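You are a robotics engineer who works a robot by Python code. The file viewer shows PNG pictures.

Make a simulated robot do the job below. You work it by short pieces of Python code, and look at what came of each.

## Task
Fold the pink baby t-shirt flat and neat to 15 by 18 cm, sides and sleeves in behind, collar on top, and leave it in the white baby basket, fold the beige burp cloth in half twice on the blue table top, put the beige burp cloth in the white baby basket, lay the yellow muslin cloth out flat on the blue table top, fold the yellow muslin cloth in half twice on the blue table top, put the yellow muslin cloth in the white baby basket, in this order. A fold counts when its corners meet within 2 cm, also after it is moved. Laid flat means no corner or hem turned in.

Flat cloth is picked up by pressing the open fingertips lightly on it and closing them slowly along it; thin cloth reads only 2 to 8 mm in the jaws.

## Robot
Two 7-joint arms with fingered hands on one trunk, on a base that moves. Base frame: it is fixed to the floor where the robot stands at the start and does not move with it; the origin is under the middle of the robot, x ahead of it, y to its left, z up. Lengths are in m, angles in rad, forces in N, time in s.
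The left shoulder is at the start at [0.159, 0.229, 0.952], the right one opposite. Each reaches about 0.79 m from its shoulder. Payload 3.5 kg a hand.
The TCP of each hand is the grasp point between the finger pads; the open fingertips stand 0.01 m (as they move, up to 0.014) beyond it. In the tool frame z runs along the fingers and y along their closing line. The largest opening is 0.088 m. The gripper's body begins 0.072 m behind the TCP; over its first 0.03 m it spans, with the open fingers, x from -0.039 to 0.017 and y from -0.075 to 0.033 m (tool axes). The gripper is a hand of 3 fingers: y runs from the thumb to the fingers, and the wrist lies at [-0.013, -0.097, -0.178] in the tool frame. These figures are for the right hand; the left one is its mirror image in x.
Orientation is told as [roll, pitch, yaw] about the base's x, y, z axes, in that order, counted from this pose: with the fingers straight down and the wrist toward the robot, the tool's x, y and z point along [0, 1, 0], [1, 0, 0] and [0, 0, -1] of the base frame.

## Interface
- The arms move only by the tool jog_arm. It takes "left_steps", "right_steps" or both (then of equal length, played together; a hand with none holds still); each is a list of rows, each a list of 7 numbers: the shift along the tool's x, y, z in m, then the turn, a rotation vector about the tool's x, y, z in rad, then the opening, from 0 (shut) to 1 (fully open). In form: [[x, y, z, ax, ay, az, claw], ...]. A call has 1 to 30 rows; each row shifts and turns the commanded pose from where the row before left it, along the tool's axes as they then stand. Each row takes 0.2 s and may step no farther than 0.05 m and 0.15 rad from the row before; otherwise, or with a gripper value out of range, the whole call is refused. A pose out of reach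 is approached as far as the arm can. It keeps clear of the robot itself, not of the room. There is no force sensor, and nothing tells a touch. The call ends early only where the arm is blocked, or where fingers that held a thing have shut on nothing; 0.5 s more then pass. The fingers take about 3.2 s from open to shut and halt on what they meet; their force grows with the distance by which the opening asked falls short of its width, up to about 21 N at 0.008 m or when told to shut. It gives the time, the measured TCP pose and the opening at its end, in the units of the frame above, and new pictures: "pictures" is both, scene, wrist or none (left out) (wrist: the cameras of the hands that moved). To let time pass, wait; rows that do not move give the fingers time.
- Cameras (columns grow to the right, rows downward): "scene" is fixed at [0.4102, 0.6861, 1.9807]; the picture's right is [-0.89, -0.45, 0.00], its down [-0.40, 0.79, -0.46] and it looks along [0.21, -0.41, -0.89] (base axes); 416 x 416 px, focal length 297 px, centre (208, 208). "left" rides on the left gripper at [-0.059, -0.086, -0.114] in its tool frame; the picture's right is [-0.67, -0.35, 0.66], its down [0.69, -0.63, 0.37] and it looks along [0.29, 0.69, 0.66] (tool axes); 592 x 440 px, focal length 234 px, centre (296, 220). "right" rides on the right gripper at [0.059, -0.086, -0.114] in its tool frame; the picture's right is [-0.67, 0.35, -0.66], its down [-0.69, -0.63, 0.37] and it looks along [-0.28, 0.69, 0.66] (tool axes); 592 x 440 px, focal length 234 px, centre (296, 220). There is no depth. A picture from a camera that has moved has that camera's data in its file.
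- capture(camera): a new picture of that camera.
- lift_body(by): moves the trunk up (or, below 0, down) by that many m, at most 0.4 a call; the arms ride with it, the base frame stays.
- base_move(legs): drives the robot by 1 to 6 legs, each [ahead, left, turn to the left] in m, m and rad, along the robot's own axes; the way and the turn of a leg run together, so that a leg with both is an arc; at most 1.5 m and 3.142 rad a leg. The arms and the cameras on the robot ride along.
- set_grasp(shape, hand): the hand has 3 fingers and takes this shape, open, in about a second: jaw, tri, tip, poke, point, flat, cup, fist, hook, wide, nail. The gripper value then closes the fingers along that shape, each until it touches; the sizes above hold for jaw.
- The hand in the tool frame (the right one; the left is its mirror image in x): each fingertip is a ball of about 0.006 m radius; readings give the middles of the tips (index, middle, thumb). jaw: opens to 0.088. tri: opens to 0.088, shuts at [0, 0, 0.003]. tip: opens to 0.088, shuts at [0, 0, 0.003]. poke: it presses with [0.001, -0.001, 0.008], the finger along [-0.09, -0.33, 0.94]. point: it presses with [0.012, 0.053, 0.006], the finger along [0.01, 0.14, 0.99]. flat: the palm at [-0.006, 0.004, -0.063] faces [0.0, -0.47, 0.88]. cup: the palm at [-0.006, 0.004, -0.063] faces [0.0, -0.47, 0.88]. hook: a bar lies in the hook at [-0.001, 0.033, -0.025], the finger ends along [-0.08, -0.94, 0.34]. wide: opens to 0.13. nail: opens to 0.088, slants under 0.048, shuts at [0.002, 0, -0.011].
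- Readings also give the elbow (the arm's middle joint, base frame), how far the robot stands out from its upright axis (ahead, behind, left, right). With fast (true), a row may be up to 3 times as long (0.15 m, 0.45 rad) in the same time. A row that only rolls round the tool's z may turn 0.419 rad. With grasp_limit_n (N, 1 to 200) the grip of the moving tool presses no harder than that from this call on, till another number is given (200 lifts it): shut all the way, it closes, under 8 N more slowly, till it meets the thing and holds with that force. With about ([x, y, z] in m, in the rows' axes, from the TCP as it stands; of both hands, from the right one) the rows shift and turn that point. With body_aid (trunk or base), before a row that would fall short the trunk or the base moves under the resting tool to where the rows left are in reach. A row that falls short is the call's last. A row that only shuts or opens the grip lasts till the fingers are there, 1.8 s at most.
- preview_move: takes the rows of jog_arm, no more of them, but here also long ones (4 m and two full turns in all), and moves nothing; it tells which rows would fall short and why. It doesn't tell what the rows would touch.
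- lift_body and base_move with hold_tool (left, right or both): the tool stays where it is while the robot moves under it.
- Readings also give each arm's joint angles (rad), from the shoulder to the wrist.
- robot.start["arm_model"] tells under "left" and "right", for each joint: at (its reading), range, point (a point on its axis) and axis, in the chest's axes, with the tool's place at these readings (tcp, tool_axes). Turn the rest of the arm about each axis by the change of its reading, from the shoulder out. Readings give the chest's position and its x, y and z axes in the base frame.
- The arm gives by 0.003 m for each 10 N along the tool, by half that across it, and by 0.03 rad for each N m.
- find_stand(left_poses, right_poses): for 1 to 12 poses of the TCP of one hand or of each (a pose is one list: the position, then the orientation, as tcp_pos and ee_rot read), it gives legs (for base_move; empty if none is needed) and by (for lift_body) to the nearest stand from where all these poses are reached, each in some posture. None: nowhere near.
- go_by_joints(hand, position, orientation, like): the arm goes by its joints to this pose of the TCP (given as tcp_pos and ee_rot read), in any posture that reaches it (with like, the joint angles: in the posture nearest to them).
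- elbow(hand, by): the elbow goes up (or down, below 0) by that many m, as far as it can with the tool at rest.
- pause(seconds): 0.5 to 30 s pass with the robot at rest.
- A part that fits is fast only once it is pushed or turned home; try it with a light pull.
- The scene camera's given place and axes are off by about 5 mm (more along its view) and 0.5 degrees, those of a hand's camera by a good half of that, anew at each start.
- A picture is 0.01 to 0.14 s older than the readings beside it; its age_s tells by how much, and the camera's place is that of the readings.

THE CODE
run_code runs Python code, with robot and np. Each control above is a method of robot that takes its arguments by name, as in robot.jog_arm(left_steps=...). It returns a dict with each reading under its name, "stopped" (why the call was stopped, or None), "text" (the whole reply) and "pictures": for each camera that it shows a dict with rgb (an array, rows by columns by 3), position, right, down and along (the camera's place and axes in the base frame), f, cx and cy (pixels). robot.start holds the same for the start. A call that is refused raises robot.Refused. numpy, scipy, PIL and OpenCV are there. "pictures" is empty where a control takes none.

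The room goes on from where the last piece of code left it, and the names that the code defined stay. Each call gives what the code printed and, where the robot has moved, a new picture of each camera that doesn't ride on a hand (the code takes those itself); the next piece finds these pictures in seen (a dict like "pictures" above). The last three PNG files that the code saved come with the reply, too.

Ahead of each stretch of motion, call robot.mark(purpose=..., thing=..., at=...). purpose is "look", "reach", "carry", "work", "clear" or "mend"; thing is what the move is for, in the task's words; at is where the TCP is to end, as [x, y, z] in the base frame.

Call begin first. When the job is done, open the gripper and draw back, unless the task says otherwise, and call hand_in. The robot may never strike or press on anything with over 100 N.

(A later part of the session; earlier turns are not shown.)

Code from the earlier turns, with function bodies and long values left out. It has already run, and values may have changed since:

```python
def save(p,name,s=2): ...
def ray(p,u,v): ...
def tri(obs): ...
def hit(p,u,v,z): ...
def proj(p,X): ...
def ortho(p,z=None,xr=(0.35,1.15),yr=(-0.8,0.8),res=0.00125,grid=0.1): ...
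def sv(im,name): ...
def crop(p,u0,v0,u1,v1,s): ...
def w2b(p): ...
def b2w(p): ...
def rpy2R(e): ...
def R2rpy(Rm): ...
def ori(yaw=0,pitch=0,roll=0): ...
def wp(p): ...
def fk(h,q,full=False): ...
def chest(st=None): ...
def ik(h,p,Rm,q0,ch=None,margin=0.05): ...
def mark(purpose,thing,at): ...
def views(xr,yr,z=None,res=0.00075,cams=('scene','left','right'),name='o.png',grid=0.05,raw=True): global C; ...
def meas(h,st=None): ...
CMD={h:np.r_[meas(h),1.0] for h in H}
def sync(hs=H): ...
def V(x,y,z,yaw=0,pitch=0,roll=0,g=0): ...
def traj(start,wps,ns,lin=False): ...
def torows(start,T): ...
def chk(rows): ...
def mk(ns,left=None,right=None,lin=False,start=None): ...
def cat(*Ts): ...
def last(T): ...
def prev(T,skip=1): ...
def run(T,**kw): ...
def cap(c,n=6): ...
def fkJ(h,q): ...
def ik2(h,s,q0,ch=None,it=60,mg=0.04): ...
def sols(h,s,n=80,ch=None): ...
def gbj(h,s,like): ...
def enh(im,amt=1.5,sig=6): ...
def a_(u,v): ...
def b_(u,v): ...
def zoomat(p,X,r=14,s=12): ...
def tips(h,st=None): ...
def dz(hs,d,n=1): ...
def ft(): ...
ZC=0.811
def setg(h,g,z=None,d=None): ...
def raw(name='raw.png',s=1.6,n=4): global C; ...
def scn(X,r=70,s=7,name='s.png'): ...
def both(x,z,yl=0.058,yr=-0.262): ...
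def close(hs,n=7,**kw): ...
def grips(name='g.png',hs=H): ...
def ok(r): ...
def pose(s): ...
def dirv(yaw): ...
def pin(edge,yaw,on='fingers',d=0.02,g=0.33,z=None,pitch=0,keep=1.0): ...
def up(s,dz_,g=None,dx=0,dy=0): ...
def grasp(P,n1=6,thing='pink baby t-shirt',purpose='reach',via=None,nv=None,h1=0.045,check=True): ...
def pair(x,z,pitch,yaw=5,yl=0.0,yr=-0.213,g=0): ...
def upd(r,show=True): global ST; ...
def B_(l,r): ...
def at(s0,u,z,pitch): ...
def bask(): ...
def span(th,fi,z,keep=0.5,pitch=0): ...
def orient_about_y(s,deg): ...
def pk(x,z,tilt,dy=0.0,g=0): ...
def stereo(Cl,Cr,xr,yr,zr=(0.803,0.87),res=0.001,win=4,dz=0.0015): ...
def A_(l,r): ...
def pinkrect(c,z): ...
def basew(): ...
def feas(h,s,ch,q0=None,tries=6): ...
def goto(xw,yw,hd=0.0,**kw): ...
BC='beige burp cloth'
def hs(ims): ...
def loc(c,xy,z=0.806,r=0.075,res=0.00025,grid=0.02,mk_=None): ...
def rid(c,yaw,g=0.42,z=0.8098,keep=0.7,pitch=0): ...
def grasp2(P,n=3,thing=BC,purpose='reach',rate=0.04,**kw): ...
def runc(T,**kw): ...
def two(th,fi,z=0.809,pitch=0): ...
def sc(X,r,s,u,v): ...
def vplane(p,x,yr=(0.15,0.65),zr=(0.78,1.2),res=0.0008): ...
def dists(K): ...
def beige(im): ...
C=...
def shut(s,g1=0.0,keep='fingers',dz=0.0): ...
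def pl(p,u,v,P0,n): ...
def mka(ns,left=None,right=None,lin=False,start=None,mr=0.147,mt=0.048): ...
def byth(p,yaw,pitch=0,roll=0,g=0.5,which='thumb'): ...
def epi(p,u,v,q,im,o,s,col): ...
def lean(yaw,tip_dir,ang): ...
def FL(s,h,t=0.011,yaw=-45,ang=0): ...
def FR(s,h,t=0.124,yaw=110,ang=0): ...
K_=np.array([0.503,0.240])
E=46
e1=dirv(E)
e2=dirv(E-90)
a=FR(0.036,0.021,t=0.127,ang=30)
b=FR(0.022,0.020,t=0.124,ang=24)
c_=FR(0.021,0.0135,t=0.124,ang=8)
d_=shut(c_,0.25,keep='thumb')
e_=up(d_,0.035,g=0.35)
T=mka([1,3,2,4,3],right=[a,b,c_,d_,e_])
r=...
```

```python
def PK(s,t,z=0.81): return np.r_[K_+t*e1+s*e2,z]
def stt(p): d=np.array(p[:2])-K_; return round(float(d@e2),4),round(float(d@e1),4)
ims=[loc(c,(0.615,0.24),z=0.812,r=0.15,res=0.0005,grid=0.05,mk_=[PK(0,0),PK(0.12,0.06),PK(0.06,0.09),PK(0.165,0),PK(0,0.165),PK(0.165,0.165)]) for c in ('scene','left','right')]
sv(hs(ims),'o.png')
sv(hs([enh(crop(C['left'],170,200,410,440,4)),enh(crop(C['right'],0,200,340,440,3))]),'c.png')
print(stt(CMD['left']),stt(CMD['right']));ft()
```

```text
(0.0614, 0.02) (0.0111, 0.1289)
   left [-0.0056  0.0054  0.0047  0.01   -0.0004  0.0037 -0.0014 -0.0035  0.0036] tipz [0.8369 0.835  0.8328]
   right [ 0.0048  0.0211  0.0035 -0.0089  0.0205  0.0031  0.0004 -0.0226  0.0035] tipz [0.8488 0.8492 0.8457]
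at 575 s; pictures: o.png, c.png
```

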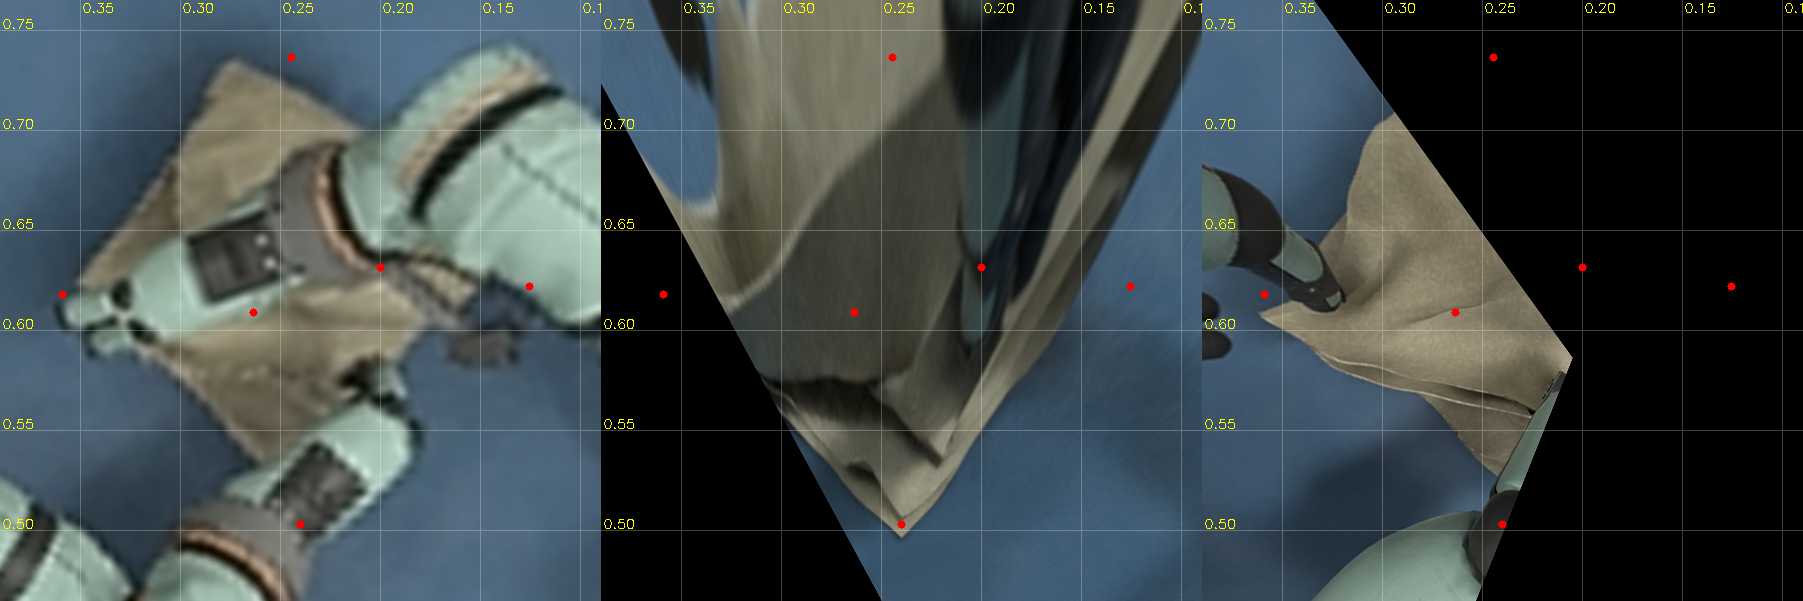

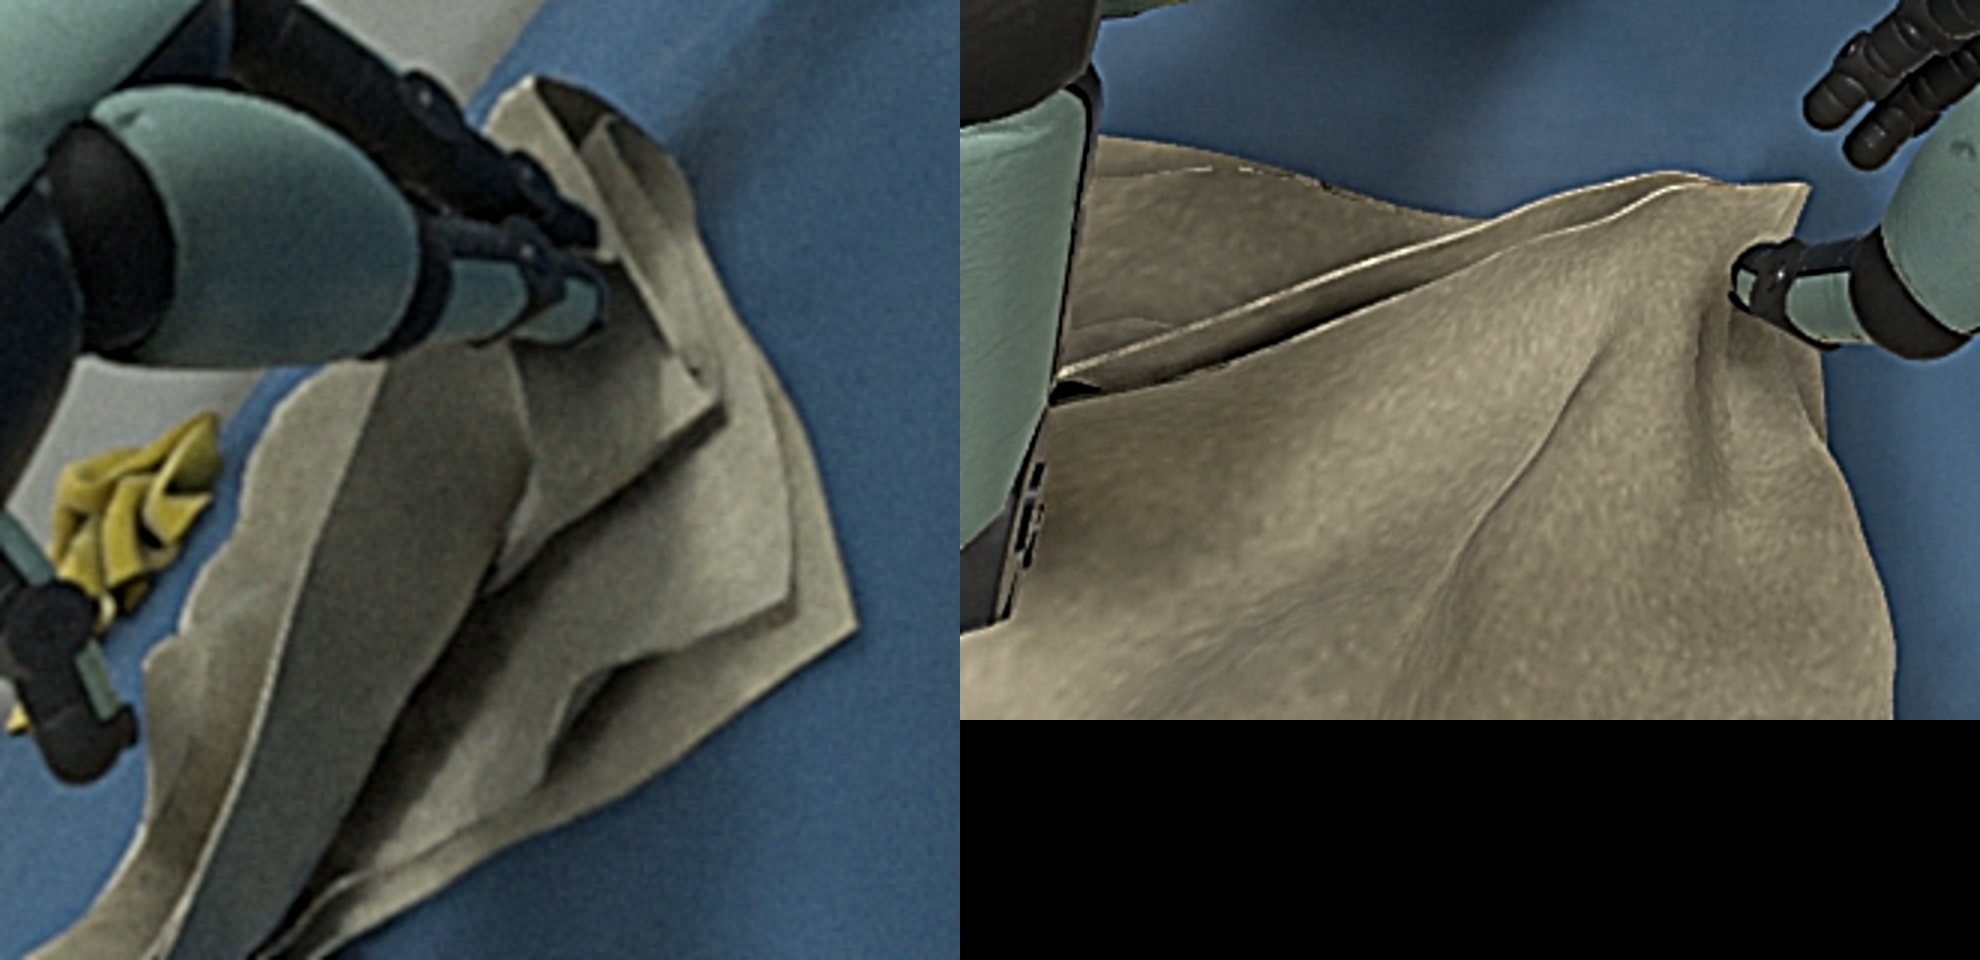

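```python
def cloud(h,s):
    sg=1 if h=='right' else -1;g=s[6];o=0.006+0.044*g
    P=[]
    def seg(a,b,r,n=8):
        for f in np.linspace(0,1,n): P.append(np.r_[np.array(a)*(1-f)+np.array(b)*f,r])
    for x in (0.005,-0.009):
        seg((x,o,0.003),(x*1.2,0.035+0.02*g,-0.035),0.008);seg((x*1.2,0.035+0.02*g,-0.035),(x*1.2,0.03+0.01*g,-0.07),0.011)
    seg((0,-o,0.003),(0,-0.025-0.025*g,-0.035),0.009);seg((0,-0.025-0.025*g,-0.035),(-0.005,-0.035,-0.07),0.018)
    seg((-0.008,0.012,-0.075),(-0.01,-0.05,-0.11),0.027)
    seg((-0.01,-0.06,-0.12),(-0.013,-0.097,-0.178),0.045)
    seg((0.059,-0.086,-0.114),(0.02,-0.08,-0.135),0.018)
    P=np.array(P);P[:,0]*=sg
    return np.c_[P[:,:3]@ori(*s[3:6]).T+s[:3],P[:,3]]
def gap(l,r):
    a=cloud('left',l);b=cloud('right',r)
    return float((np.linalg.norm(a[:,None,:3]-b[None,:,:3],axis=2)-a[:,None,3]-b[None,:,3]).min())
def gaps(T):
    n=len(next(iter(T.values())))
    g=[gap(T['left'][i] if 'left' in T else CMD['left'],T['right'][i] if 'right' in T else CMD['right']) for i in range(n)]
    print('min gap %.3f at row %d'%(min(g),int(np.argmin(g))));return min(g)
pin=two(PK(0.125,0.05)[:2],PK(0.08,0.095)[:2],z=0.8135)
pin[3:6]=lean(pin[3],226,8);print(pin)
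l1=FL(0.048,0.038,0.016,-46,34)
T1=mka([4,4,2],right=[up(pin,0.05,dx=-0.003,dy=0.02),up(pin,0.012),pin],left=[CMD['left'],l1,l1])
gaps(T1)
l2=FL(0.026,0.030,0.013,-50,32);l3=FL(0.011,0.017,0.012,-52,30)
T2=mka([3,3],left=[l2,l3],right=[pin,pin],start=last(T1));gaps(T2)
prev(cat(T1,T2));
```

```text
[ 0.6271  0.2209  0.8135 91.2802  5.6476  5.6753  0.5868]
min gap 0.025 at row 2
min gap 0.047 at row 0
left n 16 max step (np.float64(0.01), np.float64(0.033))
right n 16 max step (np.float64(0.03), np.float64(0.122))
every row is in reach
left fingertips at the last pose, as now bent (base frame): [[0.487, 0.293, 0.817], [0.494, 0.309, 0.816], [0.484, 0.303, 0.813]]
right fingertips at the last pose, as now bent (base frame): [[0.588, 0.316, 0.808], [0.602, 0.318, 0.807], [0.599, 0.275, 0.812]]
at 575 s; pictures: scene
```

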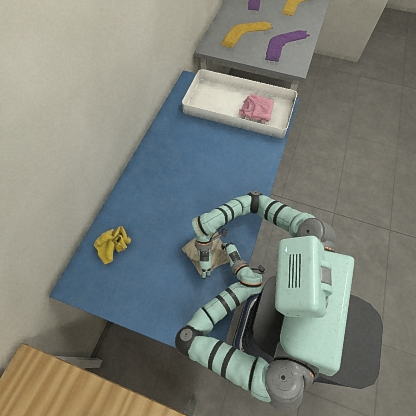

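```python
pin[4]=0;pin[5]=7;pin[2]=0.813
T1=mka([4,4,2],right=[up(pin,0.05,dx=-0.003,dy=0.02),up(pin,0.012),pin],left=[CMD['left'],l1,l1]);gaps(T1)
mark('work','beige burp cloth',pin[:3]);run(T1);ft();raw()
```

```text
min gap 0.025 at row 2
t=577.4 stopped: None
  left [0.5485 0.2176 0.8402] [  1.7 -34.  -46.5] w 0.0 elb [0.563 0.604 0.971] q [1.571, 0.375, -1.543, 2.183, 0.435, -1.63, 2.054]
  right [0.6278 0.2208 0.8135] [ 6.9 -0.3 91.4] w 0.0508 elb [ 0.452 -0.057  0.913] q [0.935, 0.923, -0.487, 1.845, 2.227, -1.775, -0.133]
   err left [-0.2 -0.5 -0.8 -0.1  0.   0.4]
   err right [ 0.8 -0.1  0.5  0.2 -0.3 -0.1]
   left [-0.0056  0.0054  0.0047  0.01   -0.0004  0.0037 -0.0014 -0.0035  0.0036] tipz [0.8392 0.8372 0.8352]
   right [ 0.0055  0.0309  0.0042 -0.01    0.0309  0.0025  0.0002 -0.0329  0.0031] tipz [0.8101 0.81   0.8103]
at 577 s; pictures: scene, raw.png
```

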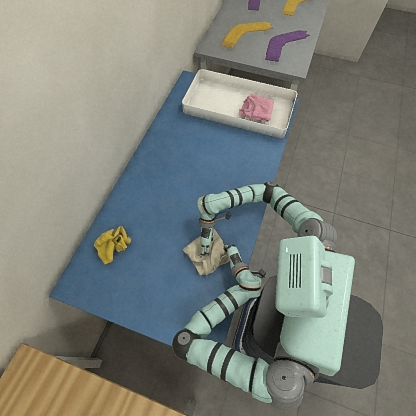

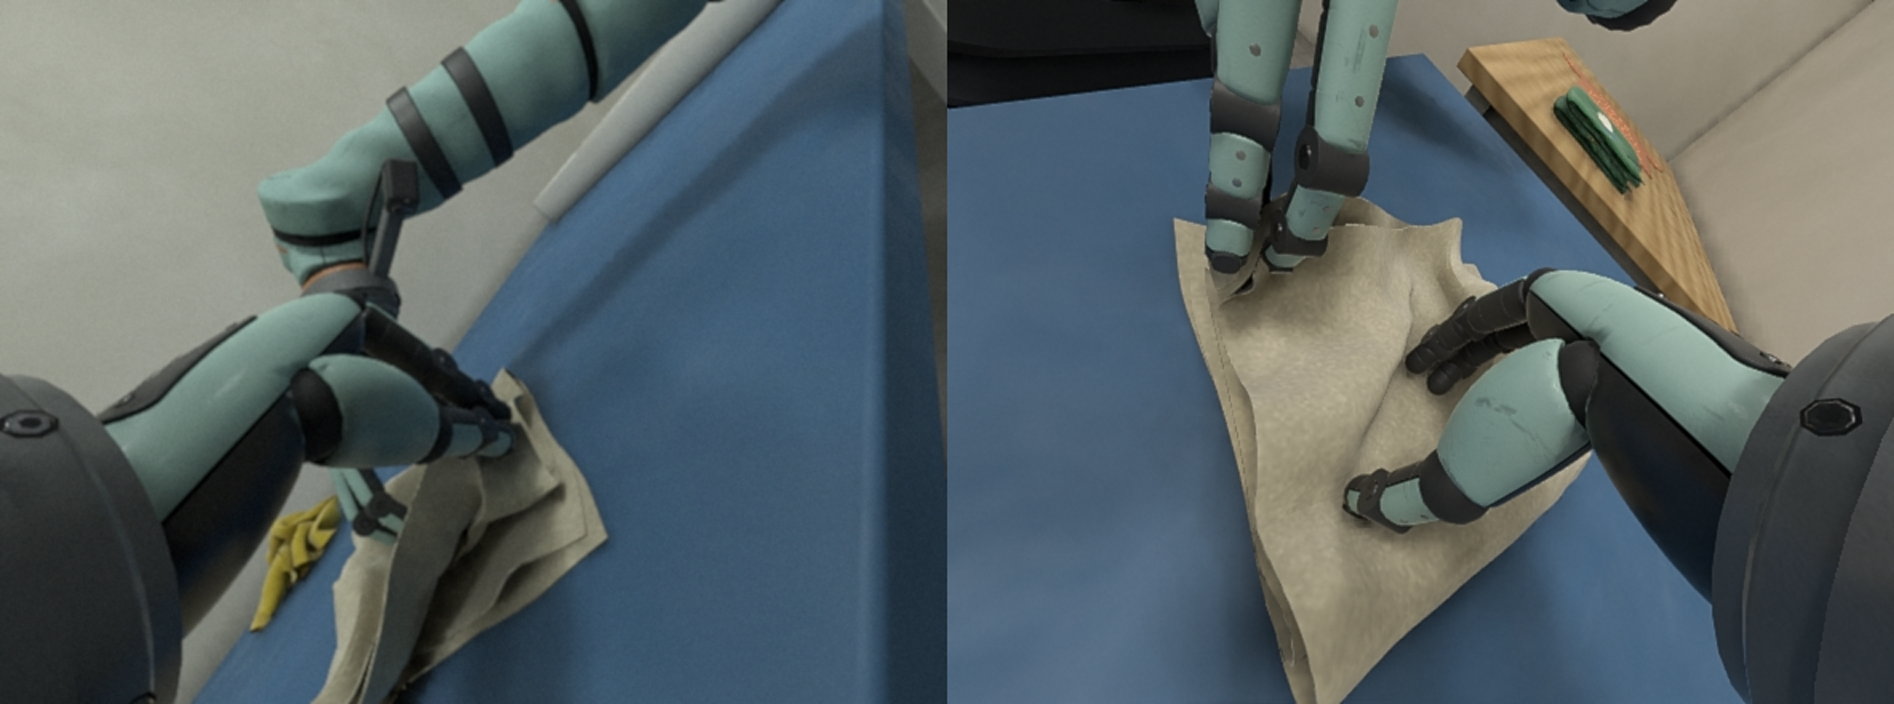

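```python
l2=FL(0.033,0.034,0.014,-48,33);l3=FL(0.019,0.026,0.012,-50,32)
T2=mka([3,3],left=[l2,l3]);mark('work','beige burp cloth',l3[:3]);run(T2);ft();raw()
sv(hs([enh(crop(C['left'],200,200,440,440,4)),enh(crop(C['right'],60,60,340,340,3.4))]),'c.png')
```

```text
t=579.2 stopped: None
  left [0.5255 0.2345 0.8281] [  3.9 -31.7 -51.3] w 0.0 elb [0.565 0.613 0.973] q [1.573, 0.407, -1.593, 2.265, 0.438, -1.634, 2.032]
  right [0.6276 0.2206 0.8134] [ 6.9 -0.3 91.4] w 0.0514 elb [ 0.452 -0.057  0.913] q [0.935, 0.925, -0.487, 1.847, 2.227, -1.775, -0.131]
   err left [ 0.4 -1.  -0.9 -0.3  0.1  0.2]
   left [-0.0056  0.0054  0.0047  0.0103 -0.0004  0.004  -0.0014 -0.0035  0.0036] tipz [0.8266 0.8251 0.8231]
   right [ 0.0055  0.0309  0.0042 -0.0087  0.0326  0.0029  0.0009 -0.0322  0.0032] tipz [0.81   0.8096 0.8102]
Traceback (most recent call last):
  File "code230", line 3, in <module>
    sv(hs([enh(crop(C['left'],200,200,440,440,4)),enh(crop(C['right'],60,60,340,340,3.4))]),'c.png')
                                                      ~~~~^^^^^^^^^^^^^^^^^^^^^^^^^^^^^^
  File "code3", line 25, in crop
    def crop(p,u0,v0,u1,v1,s): return np.array(Image.fromarray(p['rgb'][v0:v1,u0:u1]).resize(((u1-u0)*s,(v1-v0)*s),Image.BICUBIC))
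                                               ~~~~~~~~~~~~~~~~~~~~~~~~~~~~~~~~~~~~~~~~~~~~~^^^^^^^^^^^^^^^^^^^^^^^^^^^^^^^^^^^^^
TypeError: 'float' object cannot be interpreted as an integer
at 579 s; pictures: scene, raw.png
```

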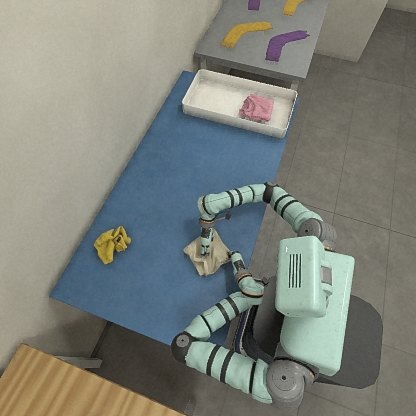

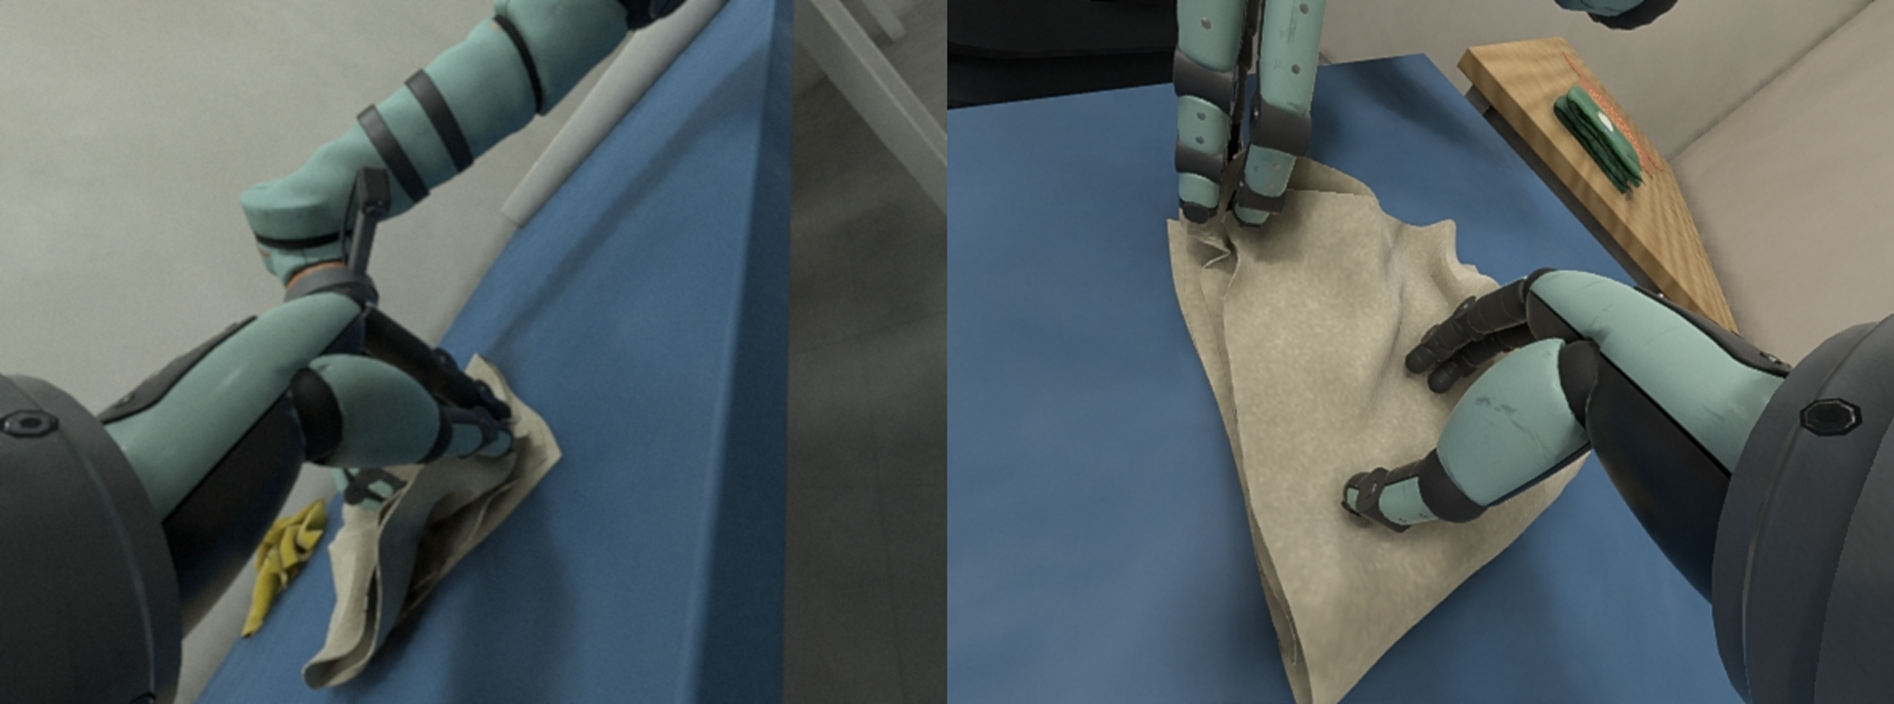

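```python
sv(hs([enh(crop(C['left'],200,220,380,420,5)),enh(crop(C['right'],120,80,250,210,8))]),'c.png')
print(hit(C['right'],(1168-947)/1.6,220/1.6,0.805), stt(hit(C['right'],(1168-947)/1.6,220/1.6,0.805)))
print(hit(C['left'],562/1.6,459/1.6,0.805))
print(tips('left'))
```

```text
[0.5092 0.2283 0.805 ] (0.0126, -0.0041)
[0.5016 0.2404 0.805 ]
[[0.5259 0.2255 0.8266]
 [0.5346 0.24   0.8251]
 [0.5239 0.2346 0.8231]]
at 579 s; pictures: c.png
```

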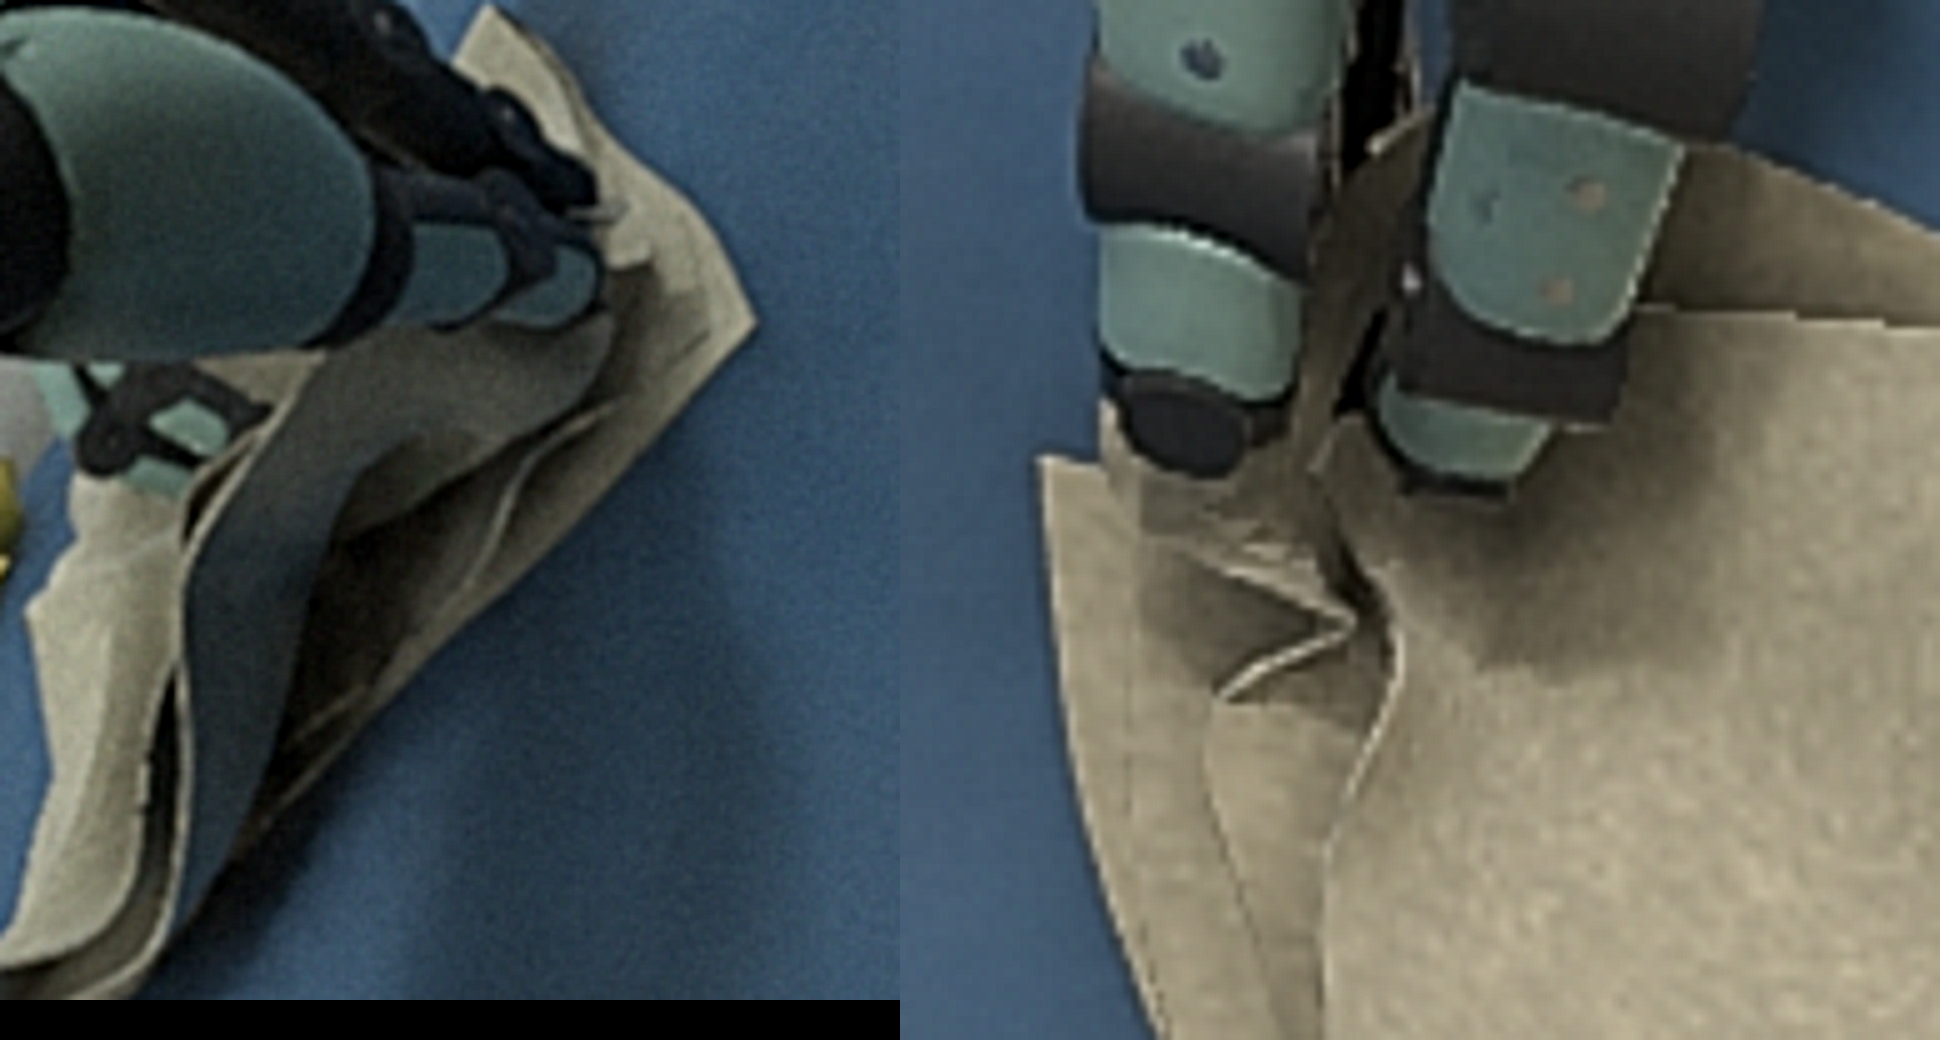

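```python
Lc=lambda u,v:(C['left'],200+u/5,220+v/5)
Rc=lambda u,v:(C['right'],120+(u-900)/8,80+v/8)
x,e=tri([Lc(757,320),Rc(1040,458)]);print('A',x,e,stt(x))
x,e=tri([Lc(690,200),Rc(1040,458)]);print('A2',x,e,stt(x))
x,e=tri([Lc(650,265),Rc(1350,622)]);print('kinkD',x,e,stt(x))
x,e=tri([Lc(650,265),Rc(1220,697)]);print('kinkD2',x,e,stt(x))
th=tips('left')[2];n=ori(*CMD['left'][3:6])[:,1]
for uv in [(1372,152),(1420,110),(1312,470)]:
    x=pl(*Rc(*uv),meas('left')[:3],n);print(uv,x,stt(x),ori(*CMD['left'][3:6]).T@(x-meas('left')[:3]))
print(proj(C['right'],tips('left'))*8-[120*8-900,640])
sv(hs([loc(c,(0.54,0.23),z=0.805,r=0.07,res=0.0002,mk_=[PK(0,0)]) for c in ('left','right')]),'o.png')
```

```text
A [0.5072 0.2336 0.8006] [0.0023, 0.0023] (0.0075, -0.0017)
A2 [0.5137 0.2236 0.8124] [0.0009, 0.0009] (0.0191, -0.0044)
kinkD [0.5307 0.2301 0.8077] [0.003, 0.003] (0.0268, 0.0122)
kinkD2 [0.5313 0.2246 0.8043] [0.0022, 0.0022] (0.0311, 0.0085)
(1372, 152) [0.5196 0.2394 0.8402] (0.0124, 0.0111) [-0.0005  0.     -0.0143]
(1420, 110) [0.5202 0.2423 0.8433] (0.0107, 0.0136) [ 0.002  -0.     -0.0178]
(1312, 470) [0.5272 0.2306 0.8215] (0.0239, 0.0101) [-0.0016  0.      0.0077]
[[1255.7267  431.0395]
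 [1496.3847  461.2823]
 [1319.1429  401.4741]]
at 579 s; pictures: o.png
```

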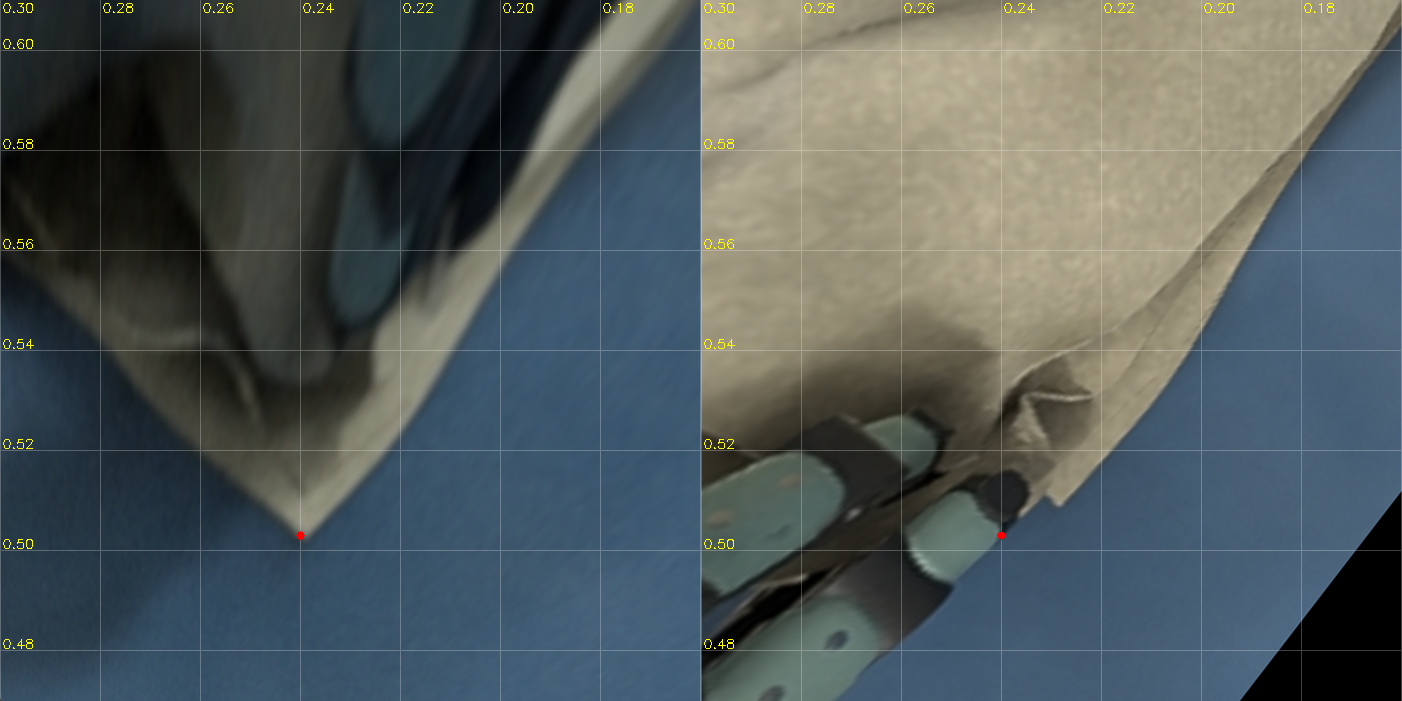

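```python
l4=FL(0.014,0.018,0.006,-52,31)
fp=l4[:3]+ori(*l4[3:6])@np.array([0,0.006,0.0025])
l5=byth(fp+[0,0,0.001],-52,-20,3,0.15,'fingers');l6=byth(fp+[0,0,0.002],-52,-8,2,0.35,'fingers')
T=mka([3,1,3,4],left=[l4,l4,l5,l6],lin=True);print(fp,l5,l6)
for s in T['left']: print((s[:3]+ori(*s[3:6])@np.array([0,-0.006-0.044*s[6],0.003])).round(4),end=' ')
r=prev(T)
if ok(r):
    mark('work','beige burp cloth',l4[:3]);runc(T);ft();raw()
    sv(hs([enh(crop(C['left'],200,220,380,420,5)),enh(crop(C['right'],100,80,230,210,8))]),'c.png')
```

```text
[0.5212 0.2296 0.8219] [  0.5133   0.2395   0.821  -52.     -20.       3.       0.15  ] [  0.5079   0.2465   0.8234 -52.      -8.       2.       0.35  ]
[0.5204 0.2381 0.8207] [0.5178 0.2379 0.818 ] [0.5153 0.2377 0.8154] [0.5153 0.2377 0.8154] [0.5125 0.2411 0.8146] [0.5097 0.2446 0.8141] [0.5068 0.2481 0.8138] [0.5039 0.2518 0.8144] [0.501  0.2555 0.8152] [0.4981 0.2592 0.8162] [0.4952 0.2629 0.8175] left n 11 max step (np.float64(0.004), np.float64(0.063))
every row is in reach
left fingertips at the last pose, as now bent (base frame): [[0.475, 0.298, 0.818], [0.482, 0.313, 0.819], [0.471, 0.308, 0.818]]
t=582.1 stopped: None
  left [0.5073 0.2461 0.8225] [  2.1  -7.9 -52. ] w 0.0302 elb [0.574 0.593 1.029] q [1.752, 0.398, -1.48, 2.204, 1.058, -1.557, 1.888]
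  right [0.6278 0.2206 0.8133] [ 6.9 -0.3 91.6] w 0.0519 elb [ 0.453 -0.057  0.912] q [0.937, 0.925, -0.487, 1.847, 2.227, -1.777, -0.129]
   err left [-0.6 -0.4 -0.9  0.   0.1  0.1]
   left [-0.0053  0.0209  0.0026  0.0086  0.0208  0.0029  0.0003 -0.0217  0.0013] tipz [0.8226 0.8228 0.8182]
   right [ 0.0055  0.0309  0.0042 -0.0087  0.0326  0.0029 -0.0001 -0.033   0.0016] tipz [0.8099 0.8095 0.8115]
at 582 s; pictures: scene, raw.png, c.png
```

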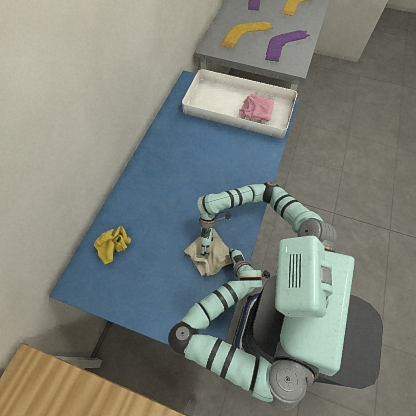

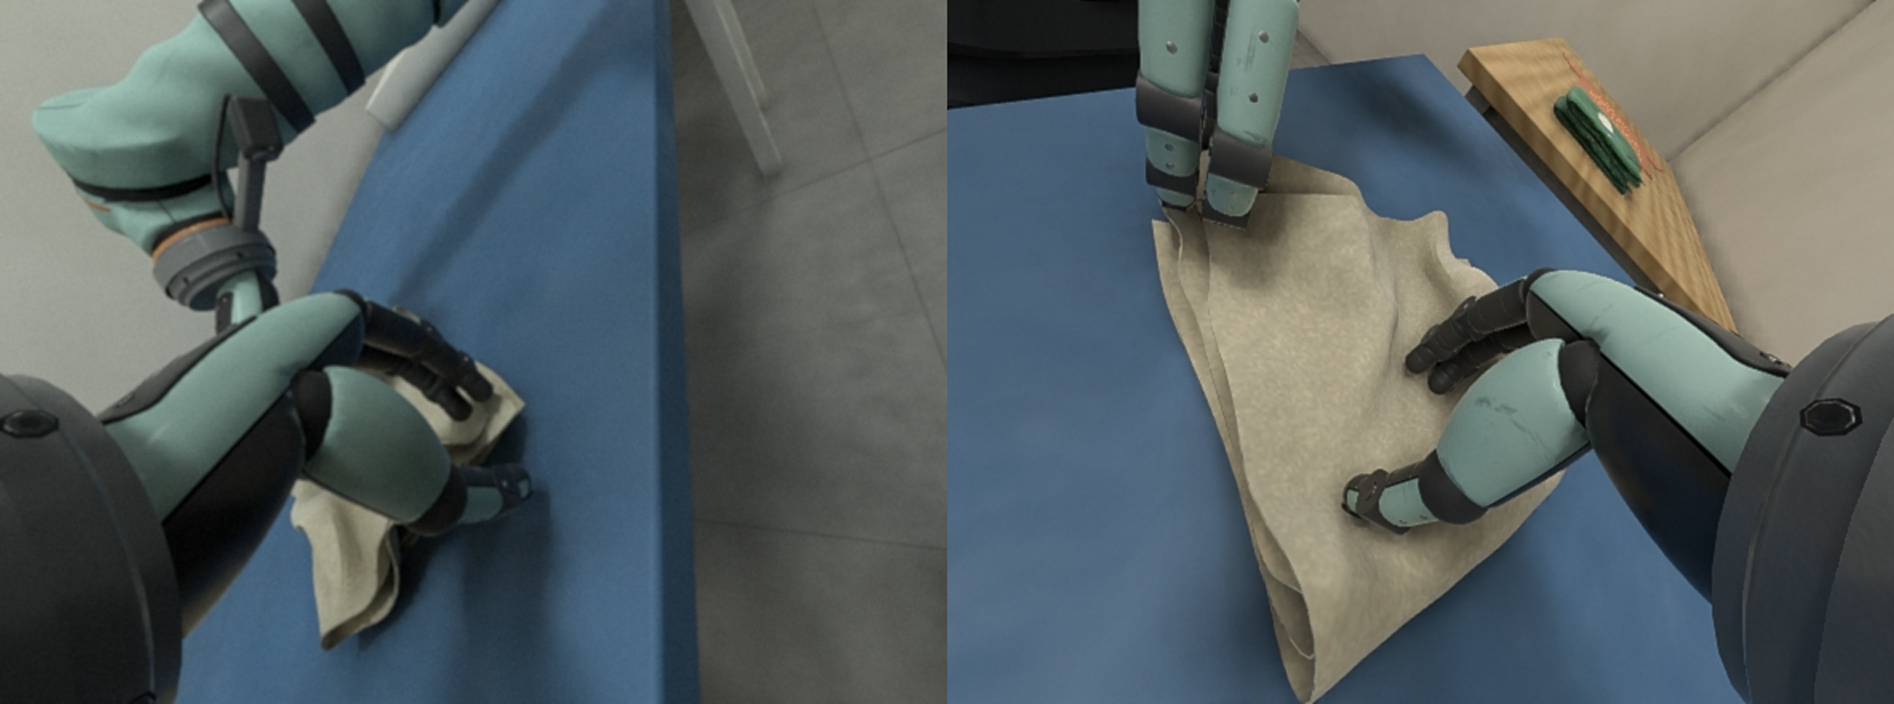

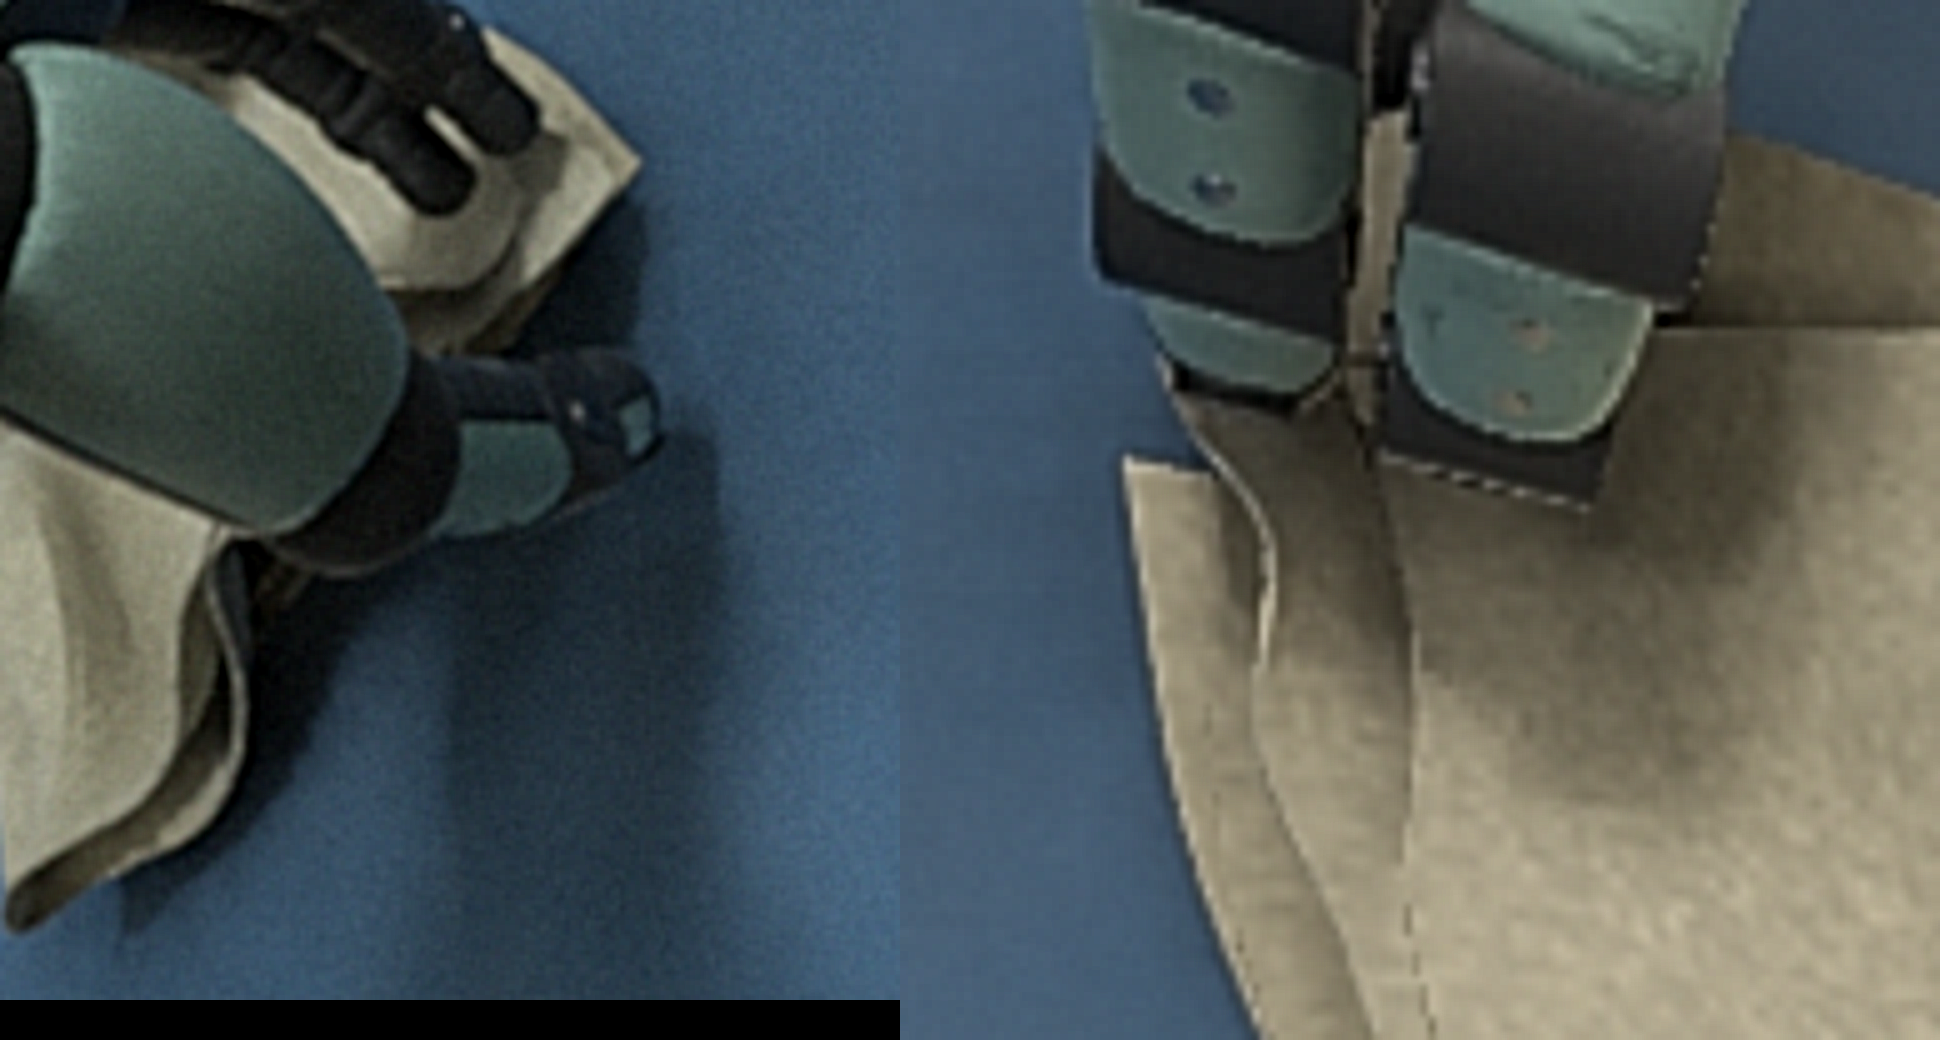

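```python
l7=V(0.522,0.262,0.868,-55,-3,0,0.4)
T=mka([2,3],left=[up(CMD['left'],0.018),l7]);gaps(T);r=prev(T)
if ok(r):
    mark('clear','beige burp cloth',l7[:3]);runc(T);raw()
    def zc(c,X,r=45,s=10):
        u,v=proj(C[c],np.array(X)).astype(int);u0=int(np.clip(u-r,0,592-2*r));v0=int(np.clip(v-r,0,440-2*r));ZC[c]=(u0,v0,s,2*r*s)
        return enh(crop(C[c],u0,v0,u0+2*r,v0+2*r,s))
    ZC={}
    sv(hs([zc('left',PK(0.005,0.01)),zc('right',PK(0.005,0.01))]),'c.png')
```

```text
min gap 0.053 at row 4
left n 5 max step (np.float64(0.015), np.float64(0.053))
every row is in reach
left fingertips at the last pose, as now bent (base frame): [[0.497, 0.304, 0.865], [0.507, 0.314, 0.865], [0.471, 0.34, 0.864]]
t=583.8 stopped: None
  left [0.5212 0.2616 0.8676] [  0.2  -3.  -55.1] w 0.0351 elb [0.575 0.62  1.074] q [1.85, 0.525, -1.379, 2.196, 1.3, -1.414, 1.672]
  right [0.6279 0.2207 0.8133] [ 6.9 -0.3 91.4] w 0.0514 elb [ 0.452 -0.057  0.912] q [0.935, 0.923, -0.485, 1.845, 2.227, -1.775, -0.133]
   err left [-0.8 -0.4 -0.4 -0.1  0.   0.2]
at 584 s; pictures: scene, raw.png, c.png
```

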